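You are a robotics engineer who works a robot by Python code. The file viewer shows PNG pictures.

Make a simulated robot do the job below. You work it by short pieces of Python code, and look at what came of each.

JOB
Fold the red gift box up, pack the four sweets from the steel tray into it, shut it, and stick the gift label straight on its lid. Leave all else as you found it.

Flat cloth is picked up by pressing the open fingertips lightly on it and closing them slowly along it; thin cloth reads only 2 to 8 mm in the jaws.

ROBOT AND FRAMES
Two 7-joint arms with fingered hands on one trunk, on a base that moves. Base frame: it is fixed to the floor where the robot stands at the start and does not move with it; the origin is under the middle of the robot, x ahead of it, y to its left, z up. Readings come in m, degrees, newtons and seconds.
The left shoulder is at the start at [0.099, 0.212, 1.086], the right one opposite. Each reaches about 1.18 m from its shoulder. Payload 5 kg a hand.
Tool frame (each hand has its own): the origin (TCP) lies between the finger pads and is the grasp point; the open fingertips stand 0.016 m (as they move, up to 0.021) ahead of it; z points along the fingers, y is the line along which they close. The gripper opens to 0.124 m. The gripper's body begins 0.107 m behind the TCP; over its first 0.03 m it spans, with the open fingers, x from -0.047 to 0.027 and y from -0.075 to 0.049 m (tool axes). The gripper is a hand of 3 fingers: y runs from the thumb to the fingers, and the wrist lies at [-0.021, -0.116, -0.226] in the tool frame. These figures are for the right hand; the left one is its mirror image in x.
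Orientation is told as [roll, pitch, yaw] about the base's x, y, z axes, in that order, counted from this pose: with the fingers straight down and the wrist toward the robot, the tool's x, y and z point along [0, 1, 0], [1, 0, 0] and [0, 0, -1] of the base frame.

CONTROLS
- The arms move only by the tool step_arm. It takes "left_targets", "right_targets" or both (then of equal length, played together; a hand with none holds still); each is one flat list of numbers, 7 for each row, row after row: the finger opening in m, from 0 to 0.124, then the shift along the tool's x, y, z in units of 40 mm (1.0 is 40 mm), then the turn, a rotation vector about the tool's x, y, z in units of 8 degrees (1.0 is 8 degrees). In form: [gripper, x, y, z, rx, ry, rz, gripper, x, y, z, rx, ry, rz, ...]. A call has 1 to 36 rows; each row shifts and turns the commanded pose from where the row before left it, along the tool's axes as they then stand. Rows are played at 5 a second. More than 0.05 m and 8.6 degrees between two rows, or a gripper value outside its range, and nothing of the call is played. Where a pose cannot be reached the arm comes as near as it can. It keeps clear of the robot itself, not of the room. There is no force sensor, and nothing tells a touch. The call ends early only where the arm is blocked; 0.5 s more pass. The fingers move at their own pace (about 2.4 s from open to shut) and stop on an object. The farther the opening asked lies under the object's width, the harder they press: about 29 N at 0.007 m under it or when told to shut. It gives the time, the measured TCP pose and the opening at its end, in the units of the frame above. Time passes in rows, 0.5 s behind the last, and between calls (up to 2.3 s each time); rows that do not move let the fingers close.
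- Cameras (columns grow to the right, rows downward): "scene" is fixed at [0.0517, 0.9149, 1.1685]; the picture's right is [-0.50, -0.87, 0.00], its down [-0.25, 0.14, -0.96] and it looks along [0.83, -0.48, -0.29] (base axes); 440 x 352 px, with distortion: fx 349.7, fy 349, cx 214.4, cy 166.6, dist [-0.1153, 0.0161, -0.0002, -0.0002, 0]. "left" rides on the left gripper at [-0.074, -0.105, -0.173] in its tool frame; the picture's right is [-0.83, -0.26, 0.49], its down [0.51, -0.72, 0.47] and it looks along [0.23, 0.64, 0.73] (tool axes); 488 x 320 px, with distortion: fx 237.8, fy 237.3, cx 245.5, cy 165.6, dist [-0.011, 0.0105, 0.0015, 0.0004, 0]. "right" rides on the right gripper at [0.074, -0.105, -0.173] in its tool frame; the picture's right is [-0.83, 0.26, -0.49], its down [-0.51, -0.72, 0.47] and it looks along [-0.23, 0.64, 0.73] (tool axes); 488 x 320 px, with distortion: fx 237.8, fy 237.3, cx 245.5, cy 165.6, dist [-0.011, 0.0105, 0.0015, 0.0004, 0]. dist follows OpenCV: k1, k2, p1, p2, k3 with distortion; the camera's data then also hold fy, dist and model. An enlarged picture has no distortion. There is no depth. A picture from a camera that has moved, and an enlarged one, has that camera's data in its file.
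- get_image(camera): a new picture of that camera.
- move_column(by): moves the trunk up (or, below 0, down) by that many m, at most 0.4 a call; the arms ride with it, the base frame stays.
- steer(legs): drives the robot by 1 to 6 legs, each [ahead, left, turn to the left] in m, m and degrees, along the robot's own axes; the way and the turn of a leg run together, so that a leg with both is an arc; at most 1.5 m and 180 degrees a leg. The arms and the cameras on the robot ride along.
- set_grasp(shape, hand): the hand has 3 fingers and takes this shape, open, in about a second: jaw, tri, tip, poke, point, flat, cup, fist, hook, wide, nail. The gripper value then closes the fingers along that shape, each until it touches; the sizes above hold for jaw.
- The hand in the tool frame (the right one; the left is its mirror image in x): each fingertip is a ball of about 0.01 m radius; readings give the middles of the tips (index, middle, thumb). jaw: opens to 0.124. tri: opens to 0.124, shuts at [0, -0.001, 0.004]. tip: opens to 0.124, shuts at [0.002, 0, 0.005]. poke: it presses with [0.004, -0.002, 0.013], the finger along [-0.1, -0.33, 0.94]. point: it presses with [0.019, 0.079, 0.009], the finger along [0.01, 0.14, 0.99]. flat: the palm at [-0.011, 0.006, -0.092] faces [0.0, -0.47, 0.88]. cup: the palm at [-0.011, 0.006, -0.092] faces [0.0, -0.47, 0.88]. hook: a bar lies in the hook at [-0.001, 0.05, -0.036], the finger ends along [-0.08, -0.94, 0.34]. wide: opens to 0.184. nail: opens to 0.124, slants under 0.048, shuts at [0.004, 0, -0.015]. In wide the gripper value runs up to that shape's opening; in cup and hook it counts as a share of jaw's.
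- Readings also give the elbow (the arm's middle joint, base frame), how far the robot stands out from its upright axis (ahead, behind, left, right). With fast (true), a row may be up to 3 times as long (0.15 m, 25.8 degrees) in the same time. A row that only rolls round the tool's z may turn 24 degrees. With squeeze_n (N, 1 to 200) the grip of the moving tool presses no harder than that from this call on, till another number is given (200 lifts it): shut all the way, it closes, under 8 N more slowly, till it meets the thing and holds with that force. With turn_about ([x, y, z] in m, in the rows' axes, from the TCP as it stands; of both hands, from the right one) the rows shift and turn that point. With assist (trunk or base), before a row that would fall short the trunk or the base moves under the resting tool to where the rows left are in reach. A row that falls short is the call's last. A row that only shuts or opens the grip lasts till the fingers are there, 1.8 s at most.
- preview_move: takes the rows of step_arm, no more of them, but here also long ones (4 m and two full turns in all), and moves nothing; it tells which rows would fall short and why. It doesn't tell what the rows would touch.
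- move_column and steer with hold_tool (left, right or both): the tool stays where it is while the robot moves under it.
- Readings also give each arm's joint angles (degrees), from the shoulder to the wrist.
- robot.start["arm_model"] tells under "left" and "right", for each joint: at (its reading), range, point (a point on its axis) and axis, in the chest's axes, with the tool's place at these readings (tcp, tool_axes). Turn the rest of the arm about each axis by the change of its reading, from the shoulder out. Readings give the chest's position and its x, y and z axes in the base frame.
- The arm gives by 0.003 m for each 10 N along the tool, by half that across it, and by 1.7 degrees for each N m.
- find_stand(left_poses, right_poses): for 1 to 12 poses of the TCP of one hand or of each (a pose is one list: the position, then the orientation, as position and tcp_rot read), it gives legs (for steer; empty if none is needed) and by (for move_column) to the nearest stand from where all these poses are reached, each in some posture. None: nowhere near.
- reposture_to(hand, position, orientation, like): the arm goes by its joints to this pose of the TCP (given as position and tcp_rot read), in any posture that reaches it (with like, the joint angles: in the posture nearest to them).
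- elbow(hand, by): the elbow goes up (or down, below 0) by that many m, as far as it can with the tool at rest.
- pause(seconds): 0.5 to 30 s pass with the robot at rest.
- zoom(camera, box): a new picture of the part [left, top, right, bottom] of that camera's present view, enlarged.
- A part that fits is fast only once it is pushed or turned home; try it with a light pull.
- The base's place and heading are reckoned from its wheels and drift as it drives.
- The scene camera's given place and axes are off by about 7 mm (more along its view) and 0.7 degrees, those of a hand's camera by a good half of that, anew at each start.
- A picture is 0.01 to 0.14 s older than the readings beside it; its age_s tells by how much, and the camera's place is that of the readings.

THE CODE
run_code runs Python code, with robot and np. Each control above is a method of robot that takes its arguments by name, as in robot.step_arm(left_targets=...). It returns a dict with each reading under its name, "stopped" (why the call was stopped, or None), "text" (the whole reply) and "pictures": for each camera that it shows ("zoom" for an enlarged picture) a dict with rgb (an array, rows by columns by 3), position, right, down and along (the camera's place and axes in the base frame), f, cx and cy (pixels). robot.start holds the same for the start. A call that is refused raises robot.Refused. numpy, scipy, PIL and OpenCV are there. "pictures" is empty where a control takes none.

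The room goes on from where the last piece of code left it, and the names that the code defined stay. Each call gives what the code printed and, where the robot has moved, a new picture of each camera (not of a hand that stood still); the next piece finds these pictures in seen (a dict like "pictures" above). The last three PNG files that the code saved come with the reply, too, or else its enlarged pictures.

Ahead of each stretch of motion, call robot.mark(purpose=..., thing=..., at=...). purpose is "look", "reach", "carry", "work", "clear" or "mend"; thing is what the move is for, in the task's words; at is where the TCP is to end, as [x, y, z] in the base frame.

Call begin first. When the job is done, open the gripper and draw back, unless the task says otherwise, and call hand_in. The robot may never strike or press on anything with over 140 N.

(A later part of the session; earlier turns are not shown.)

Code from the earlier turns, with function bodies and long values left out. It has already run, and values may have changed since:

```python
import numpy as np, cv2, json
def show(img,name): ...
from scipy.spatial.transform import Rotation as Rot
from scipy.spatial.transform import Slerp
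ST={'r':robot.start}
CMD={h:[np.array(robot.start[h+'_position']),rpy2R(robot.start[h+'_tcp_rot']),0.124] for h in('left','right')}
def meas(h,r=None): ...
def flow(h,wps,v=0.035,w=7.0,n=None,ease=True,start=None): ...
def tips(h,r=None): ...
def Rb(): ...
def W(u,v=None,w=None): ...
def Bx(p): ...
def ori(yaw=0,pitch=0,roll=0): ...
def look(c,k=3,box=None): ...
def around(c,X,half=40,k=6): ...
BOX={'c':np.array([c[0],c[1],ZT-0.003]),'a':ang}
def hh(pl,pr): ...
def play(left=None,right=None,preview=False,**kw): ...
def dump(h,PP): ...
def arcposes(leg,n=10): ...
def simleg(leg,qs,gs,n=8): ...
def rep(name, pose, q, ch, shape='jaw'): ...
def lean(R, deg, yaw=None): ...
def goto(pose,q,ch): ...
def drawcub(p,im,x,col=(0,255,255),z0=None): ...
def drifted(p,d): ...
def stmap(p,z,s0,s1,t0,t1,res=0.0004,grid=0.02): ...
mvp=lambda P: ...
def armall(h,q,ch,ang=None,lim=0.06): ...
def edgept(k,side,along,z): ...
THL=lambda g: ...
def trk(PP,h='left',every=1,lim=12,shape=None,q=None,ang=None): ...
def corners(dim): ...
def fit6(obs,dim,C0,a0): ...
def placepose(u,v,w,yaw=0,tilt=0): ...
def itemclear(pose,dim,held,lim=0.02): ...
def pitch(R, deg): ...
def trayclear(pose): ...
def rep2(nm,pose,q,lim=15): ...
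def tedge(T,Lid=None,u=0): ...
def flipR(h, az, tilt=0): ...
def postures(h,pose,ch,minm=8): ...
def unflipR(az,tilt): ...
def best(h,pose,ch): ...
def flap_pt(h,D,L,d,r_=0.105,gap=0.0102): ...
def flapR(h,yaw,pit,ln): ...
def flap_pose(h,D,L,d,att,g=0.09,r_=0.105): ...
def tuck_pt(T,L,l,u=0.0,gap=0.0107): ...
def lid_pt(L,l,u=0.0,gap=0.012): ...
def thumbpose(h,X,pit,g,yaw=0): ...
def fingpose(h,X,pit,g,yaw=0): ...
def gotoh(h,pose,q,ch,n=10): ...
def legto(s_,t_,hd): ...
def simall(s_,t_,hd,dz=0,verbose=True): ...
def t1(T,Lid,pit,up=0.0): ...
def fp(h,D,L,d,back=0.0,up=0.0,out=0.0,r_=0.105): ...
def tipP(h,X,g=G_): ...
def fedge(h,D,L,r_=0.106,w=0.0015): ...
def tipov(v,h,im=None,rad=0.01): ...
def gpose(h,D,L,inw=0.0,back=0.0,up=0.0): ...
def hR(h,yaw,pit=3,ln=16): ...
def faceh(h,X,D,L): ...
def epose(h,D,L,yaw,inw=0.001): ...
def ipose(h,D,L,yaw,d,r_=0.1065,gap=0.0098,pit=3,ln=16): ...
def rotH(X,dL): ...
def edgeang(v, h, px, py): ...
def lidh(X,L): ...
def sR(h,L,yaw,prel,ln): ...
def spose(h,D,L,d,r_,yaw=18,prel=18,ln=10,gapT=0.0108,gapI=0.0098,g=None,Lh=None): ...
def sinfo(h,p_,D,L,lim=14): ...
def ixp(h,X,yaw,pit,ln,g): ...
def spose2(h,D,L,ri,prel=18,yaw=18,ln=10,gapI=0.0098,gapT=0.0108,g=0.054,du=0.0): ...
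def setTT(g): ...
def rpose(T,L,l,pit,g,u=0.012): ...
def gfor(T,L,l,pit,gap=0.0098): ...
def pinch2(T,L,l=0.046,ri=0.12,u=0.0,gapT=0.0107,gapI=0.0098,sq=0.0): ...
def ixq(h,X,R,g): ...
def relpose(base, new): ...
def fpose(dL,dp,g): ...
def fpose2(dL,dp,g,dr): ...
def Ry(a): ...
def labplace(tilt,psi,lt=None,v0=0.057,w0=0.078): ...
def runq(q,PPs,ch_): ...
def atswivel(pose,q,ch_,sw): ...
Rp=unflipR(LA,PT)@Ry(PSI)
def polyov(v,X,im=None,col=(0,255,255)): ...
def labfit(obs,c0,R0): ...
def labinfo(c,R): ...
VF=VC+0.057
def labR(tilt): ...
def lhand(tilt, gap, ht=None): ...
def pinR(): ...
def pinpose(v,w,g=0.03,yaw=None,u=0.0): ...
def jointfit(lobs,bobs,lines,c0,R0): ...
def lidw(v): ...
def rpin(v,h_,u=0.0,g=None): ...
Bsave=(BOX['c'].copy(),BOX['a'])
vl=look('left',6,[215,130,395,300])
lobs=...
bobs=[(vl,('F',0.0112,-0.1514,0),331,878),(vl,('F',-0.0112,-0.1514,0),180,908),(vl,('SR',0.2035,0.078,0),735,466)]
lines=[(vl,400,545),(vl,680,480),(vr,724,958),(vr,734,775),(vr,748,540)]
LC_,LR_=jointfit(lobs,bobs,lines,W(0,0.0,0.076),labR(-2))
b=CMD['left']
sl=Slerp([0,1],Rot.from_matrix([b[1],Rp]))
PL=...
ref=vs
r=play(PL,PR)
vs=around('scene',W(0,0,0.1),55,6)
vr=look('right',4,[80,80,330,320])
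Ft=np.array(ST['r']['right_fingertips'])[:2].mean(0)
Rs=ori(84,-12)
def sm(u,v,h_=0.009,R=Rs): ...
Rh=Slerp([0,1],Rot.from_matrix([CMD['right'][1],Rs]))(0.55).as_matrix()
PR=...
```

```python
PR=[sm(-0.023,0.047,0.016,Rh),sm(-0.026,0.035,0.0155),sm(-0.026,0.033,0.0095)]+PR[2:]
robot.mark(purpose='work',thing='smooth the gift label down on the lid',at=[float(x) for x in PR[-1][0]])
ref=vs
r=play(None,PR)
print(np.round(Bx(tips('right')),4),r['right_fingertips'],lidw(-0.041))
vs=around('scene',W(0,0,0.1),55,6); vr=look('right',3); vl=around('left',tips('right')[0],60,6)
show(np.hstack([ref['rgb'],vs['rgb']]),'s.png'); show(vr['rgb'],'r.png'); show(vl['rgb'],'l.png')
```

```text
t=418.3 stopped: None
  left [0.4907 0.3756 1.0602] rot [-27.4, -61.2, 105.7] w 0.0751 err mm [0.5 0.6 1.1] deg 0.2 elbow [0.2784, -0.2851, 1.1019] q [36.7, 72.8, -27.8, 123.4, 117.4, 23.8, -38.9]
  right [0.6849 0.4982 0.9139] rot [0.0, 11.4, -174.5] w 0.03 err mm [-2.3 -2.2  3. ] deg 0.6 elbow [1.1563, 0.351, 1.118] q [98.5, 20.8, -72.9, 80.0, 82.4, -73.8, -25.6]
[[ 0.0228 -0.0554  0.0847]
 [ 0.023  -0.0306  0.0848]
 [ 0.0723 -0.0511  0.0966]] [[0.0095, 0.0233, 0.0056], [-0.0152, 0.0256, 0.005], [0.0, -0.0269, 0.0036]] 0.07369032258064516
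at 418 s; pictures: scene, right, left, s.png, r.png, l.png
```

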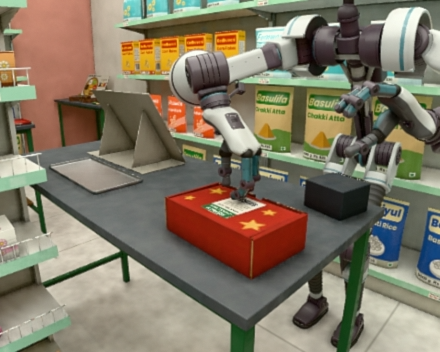

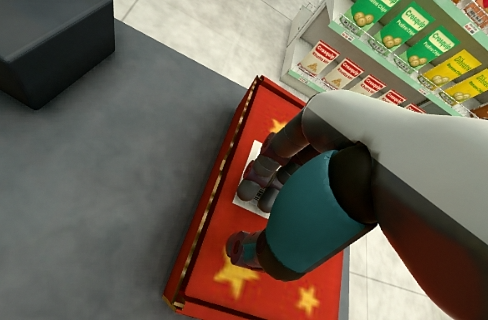

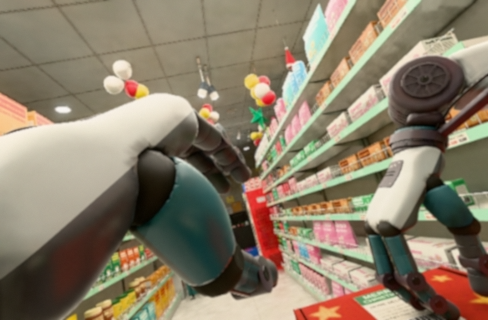

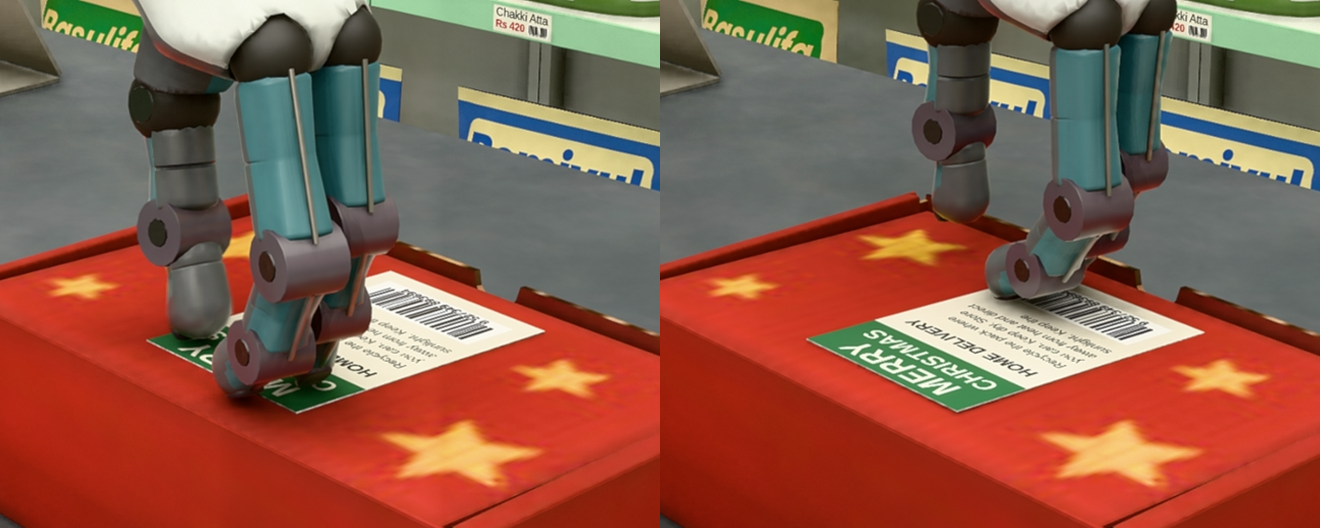

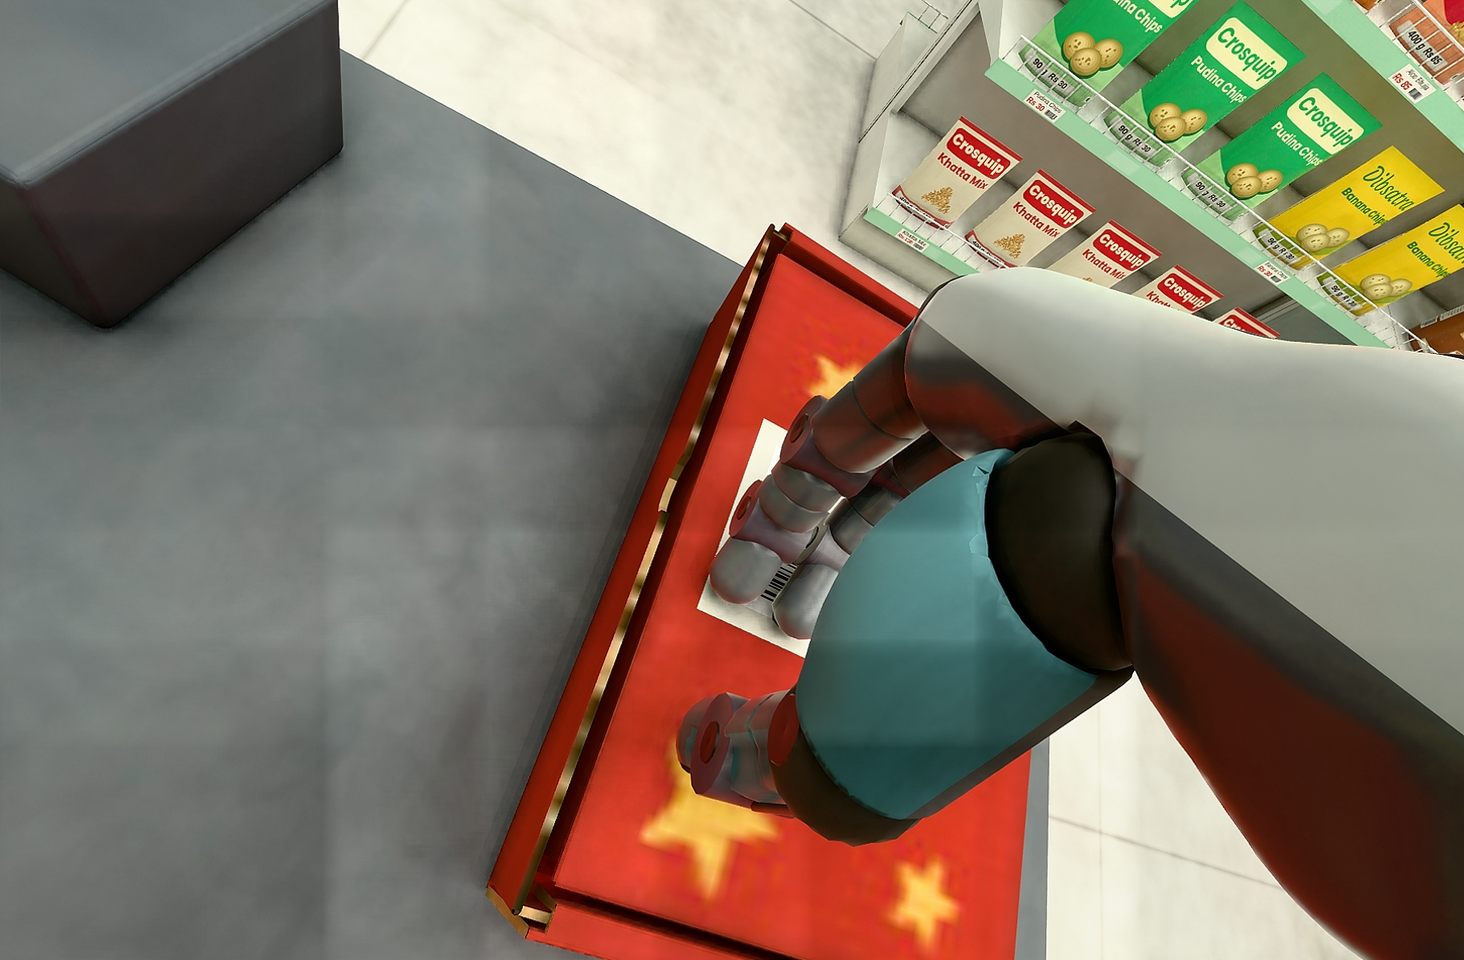

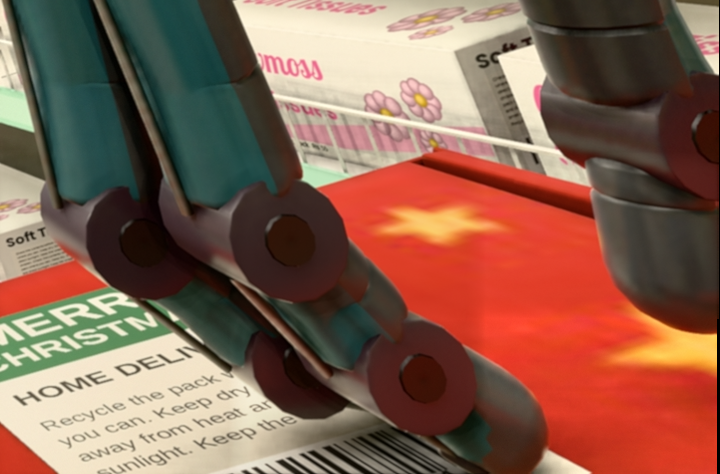

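```python
b=CMD['right']; pb=Bx(b[0])
PR=flow('right',[(W(pb+[0,0,0.025]),b[1],0.036),(W(0.085,-0.02,0.19),ori(72,-6),0.07),(W(0.11,-0.01,0.25),ori(62,0),0.09)],v=0.035)
trk(PR,'right',2,lim=25)
robot.mark(purpose='clear',thing='gift box',at=[float(x) for x in PR[-1][0]])
r=play(None,PR)
vr=look('right',3); vs=around('scene',W(0,0,0.05),85,6); vw=look('scene',2)
show(vr['rgb'],'r.png'); show(vs['rgb'],'s.png'); show(vw['rgb'],'w.png')
```

```text
0 [0.21  0.332 0.109] 0.034  [100  21 -73  80  83 -75 -25] 39 arm {} {'F': (25, 'idxtip'), 'Lid': (13, 'midtip'), 'T': (25, 'idxtip')}
2 [0.226 0.343 0.156] 0.054  [101  23 -70  82  83 -74 -19] 40 arm {} {}
4 [0.254 0.359 0.203] 0.075  [102  27 -67  85  83 -73 -13] 42 arm {} {}
6 [0.274 0.365 0.25 ] 0.09  [103  31 -65  89  81 -71  -5] 44 arm {} {}
t=420.8 stopped: None
  left [0.4901 0.3764 1.0604] rot [-27.4, -61.1, 105.6] w 0.0751 err mm [-0.1  1.4  1.3] deg 0.3 elbow [0.2784, -0.2851, 1.1019] q [36.7, 72.8, -27.8, 123.4, 117.3, 23.8, -38.9]
  right [0.7404 0.5482 1.07  ] rot [0.1, 0.1, 163.5] w 0.0912 err mm [-0.2 -0.4  0.9] deg 0.1 elbow [1.2421, 0.3522, 1.171] q [103.9, 31.2, -65.4, 89.1, 81.3, -70.7, -4.5]
at 421 s; pictures: scene, right, r.png, s.png, w.png
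```

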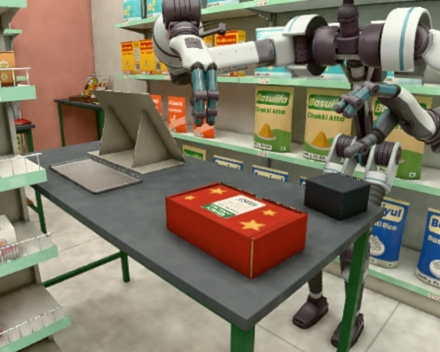

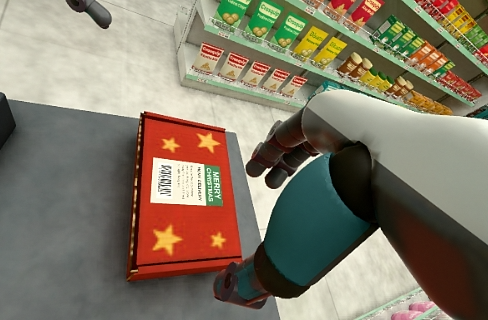

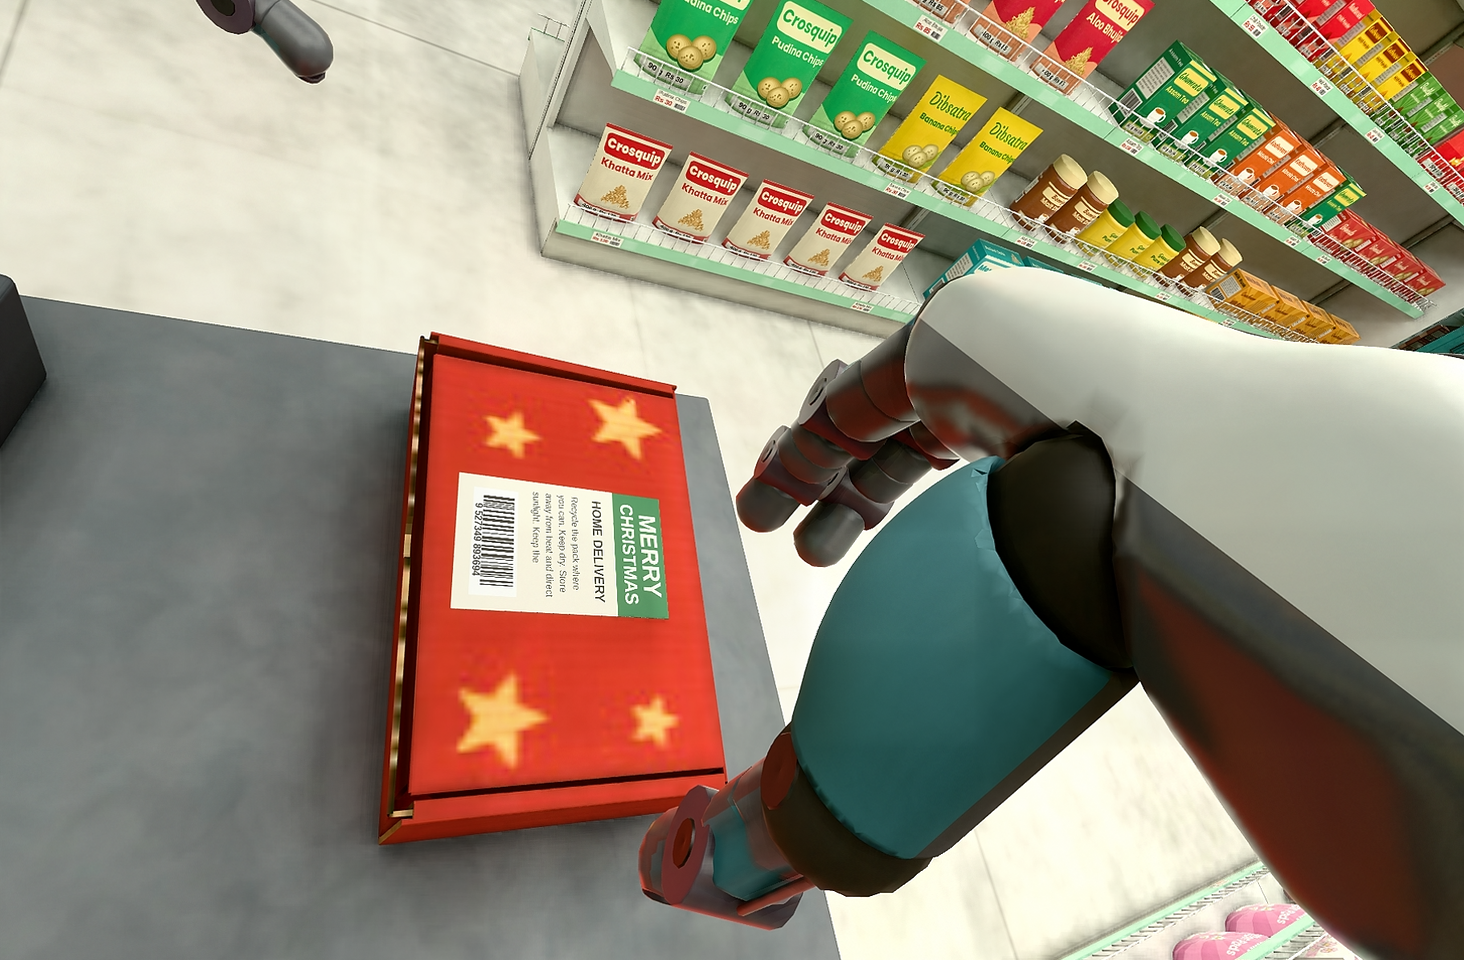

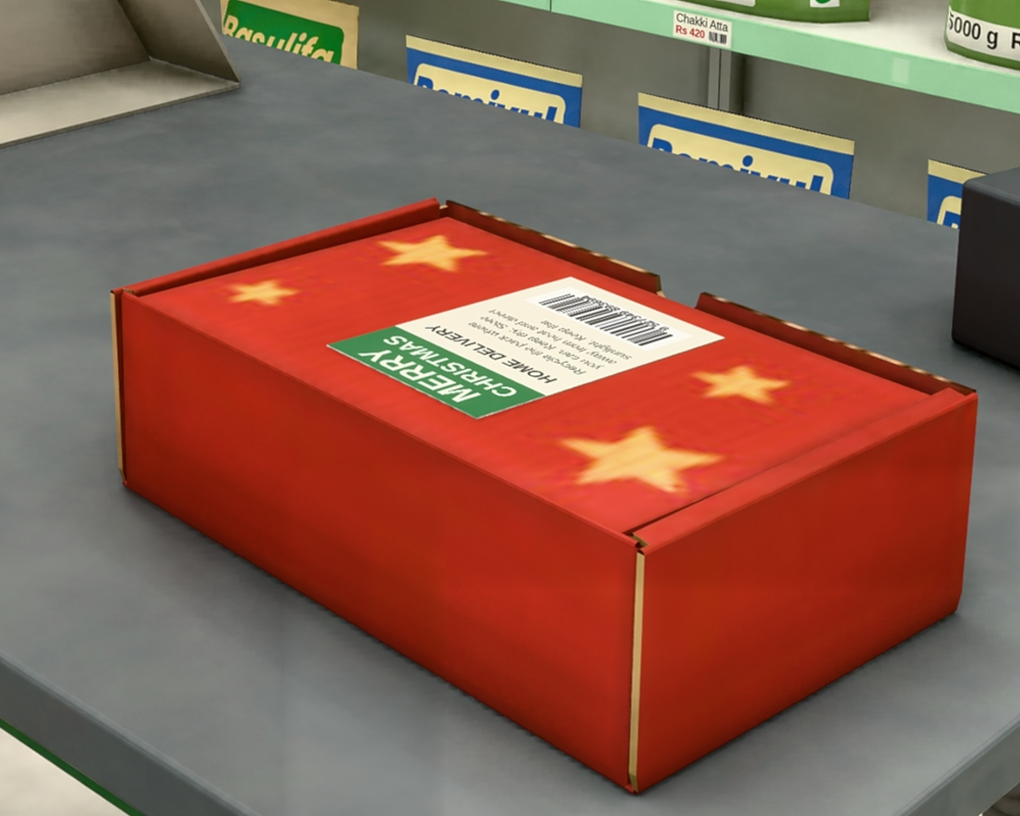

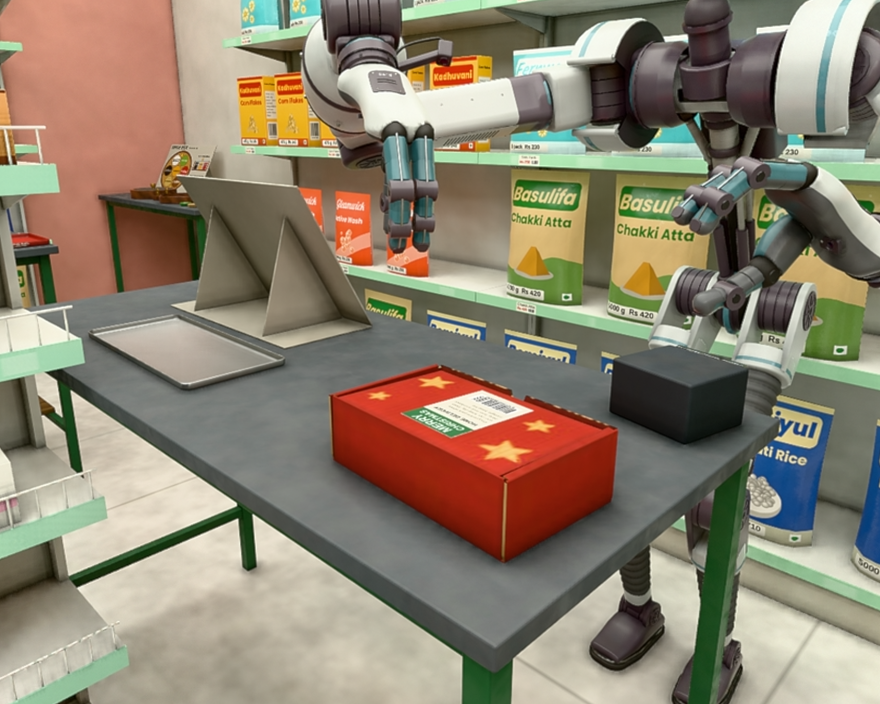

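```python
Hm=cv2.getPerspectiveTransform(np.float32([(435,353),(676,394),(724,766),(409,793)]),np.float32([(-117.5,-74.5),(-117.5,74.5),(117.5,74.5),(117.5,-74.5)]))
c=cv2.perspectiveTransform(np.float32([[(459,472),(659,499),(669,619),(450,608)]]),Hm)[0]; print(np.round(c,1),'centre',c.mean(0))
d=(c[1]-c[0]+c[2]-c[3])/2; e=(c[3]-c[0]+c[2]-c[1])/2; print('long',np.degrees(np.arctan2(-d[0],d[1])),np.linalg.norm(d),'short',np.degrees(np.arctan2(e[1],e[0])),np.linalg.norm(e))
s0=robot.start['pictures']['scene']['rgb']; s1=robot.get_image(camera='scene')['pictures']['scene']['rgb']
show(cv2.resize(np.hstack([s0,s1]),None,fx=1.8,fy=1.8,interpolation=cv2.INTER_CUBIC),'cmp.png')
Mt=cv2.getPerspectiveTransform(np.float32([(435,353),(676,394),(724,766),(409,793)]),np.float32([(80,560),(80,113),(785,113),(785,560)]))
show(cv2.warpPerspective(vr['rgb'],Mt,(865,680)),'top.png')
```

```text
[[-41.  -59.3]
 [-36.4  54.2]
 [ 38.8  52.5]
 [ 35.1 -61.1]] centre [-0.8867 -3.4369]
long -2.0753894 113.612366 short -1.3426657 75.63203
at 421 s; pictures: cmp.png, top.png
```

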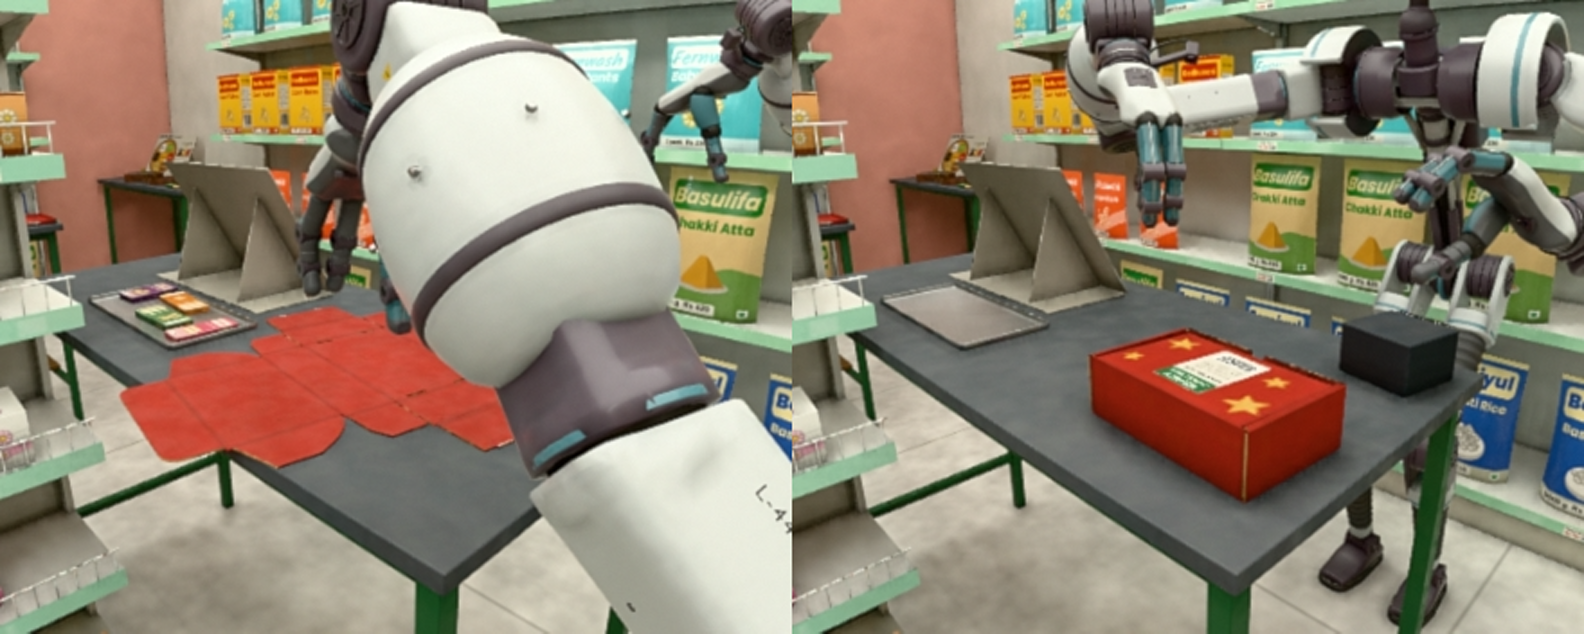

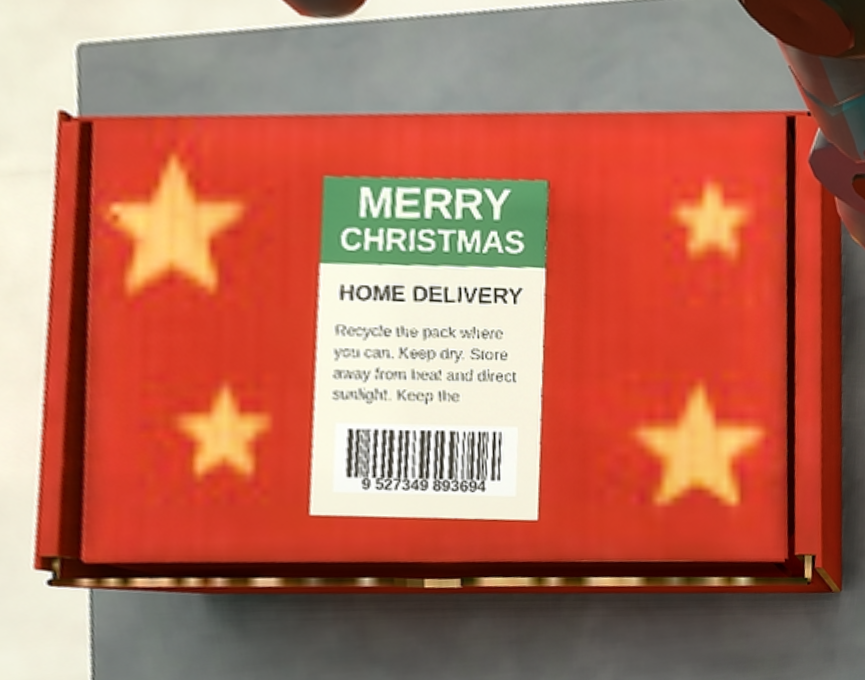

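Request:
hand_in()

```text
Handed in.
```

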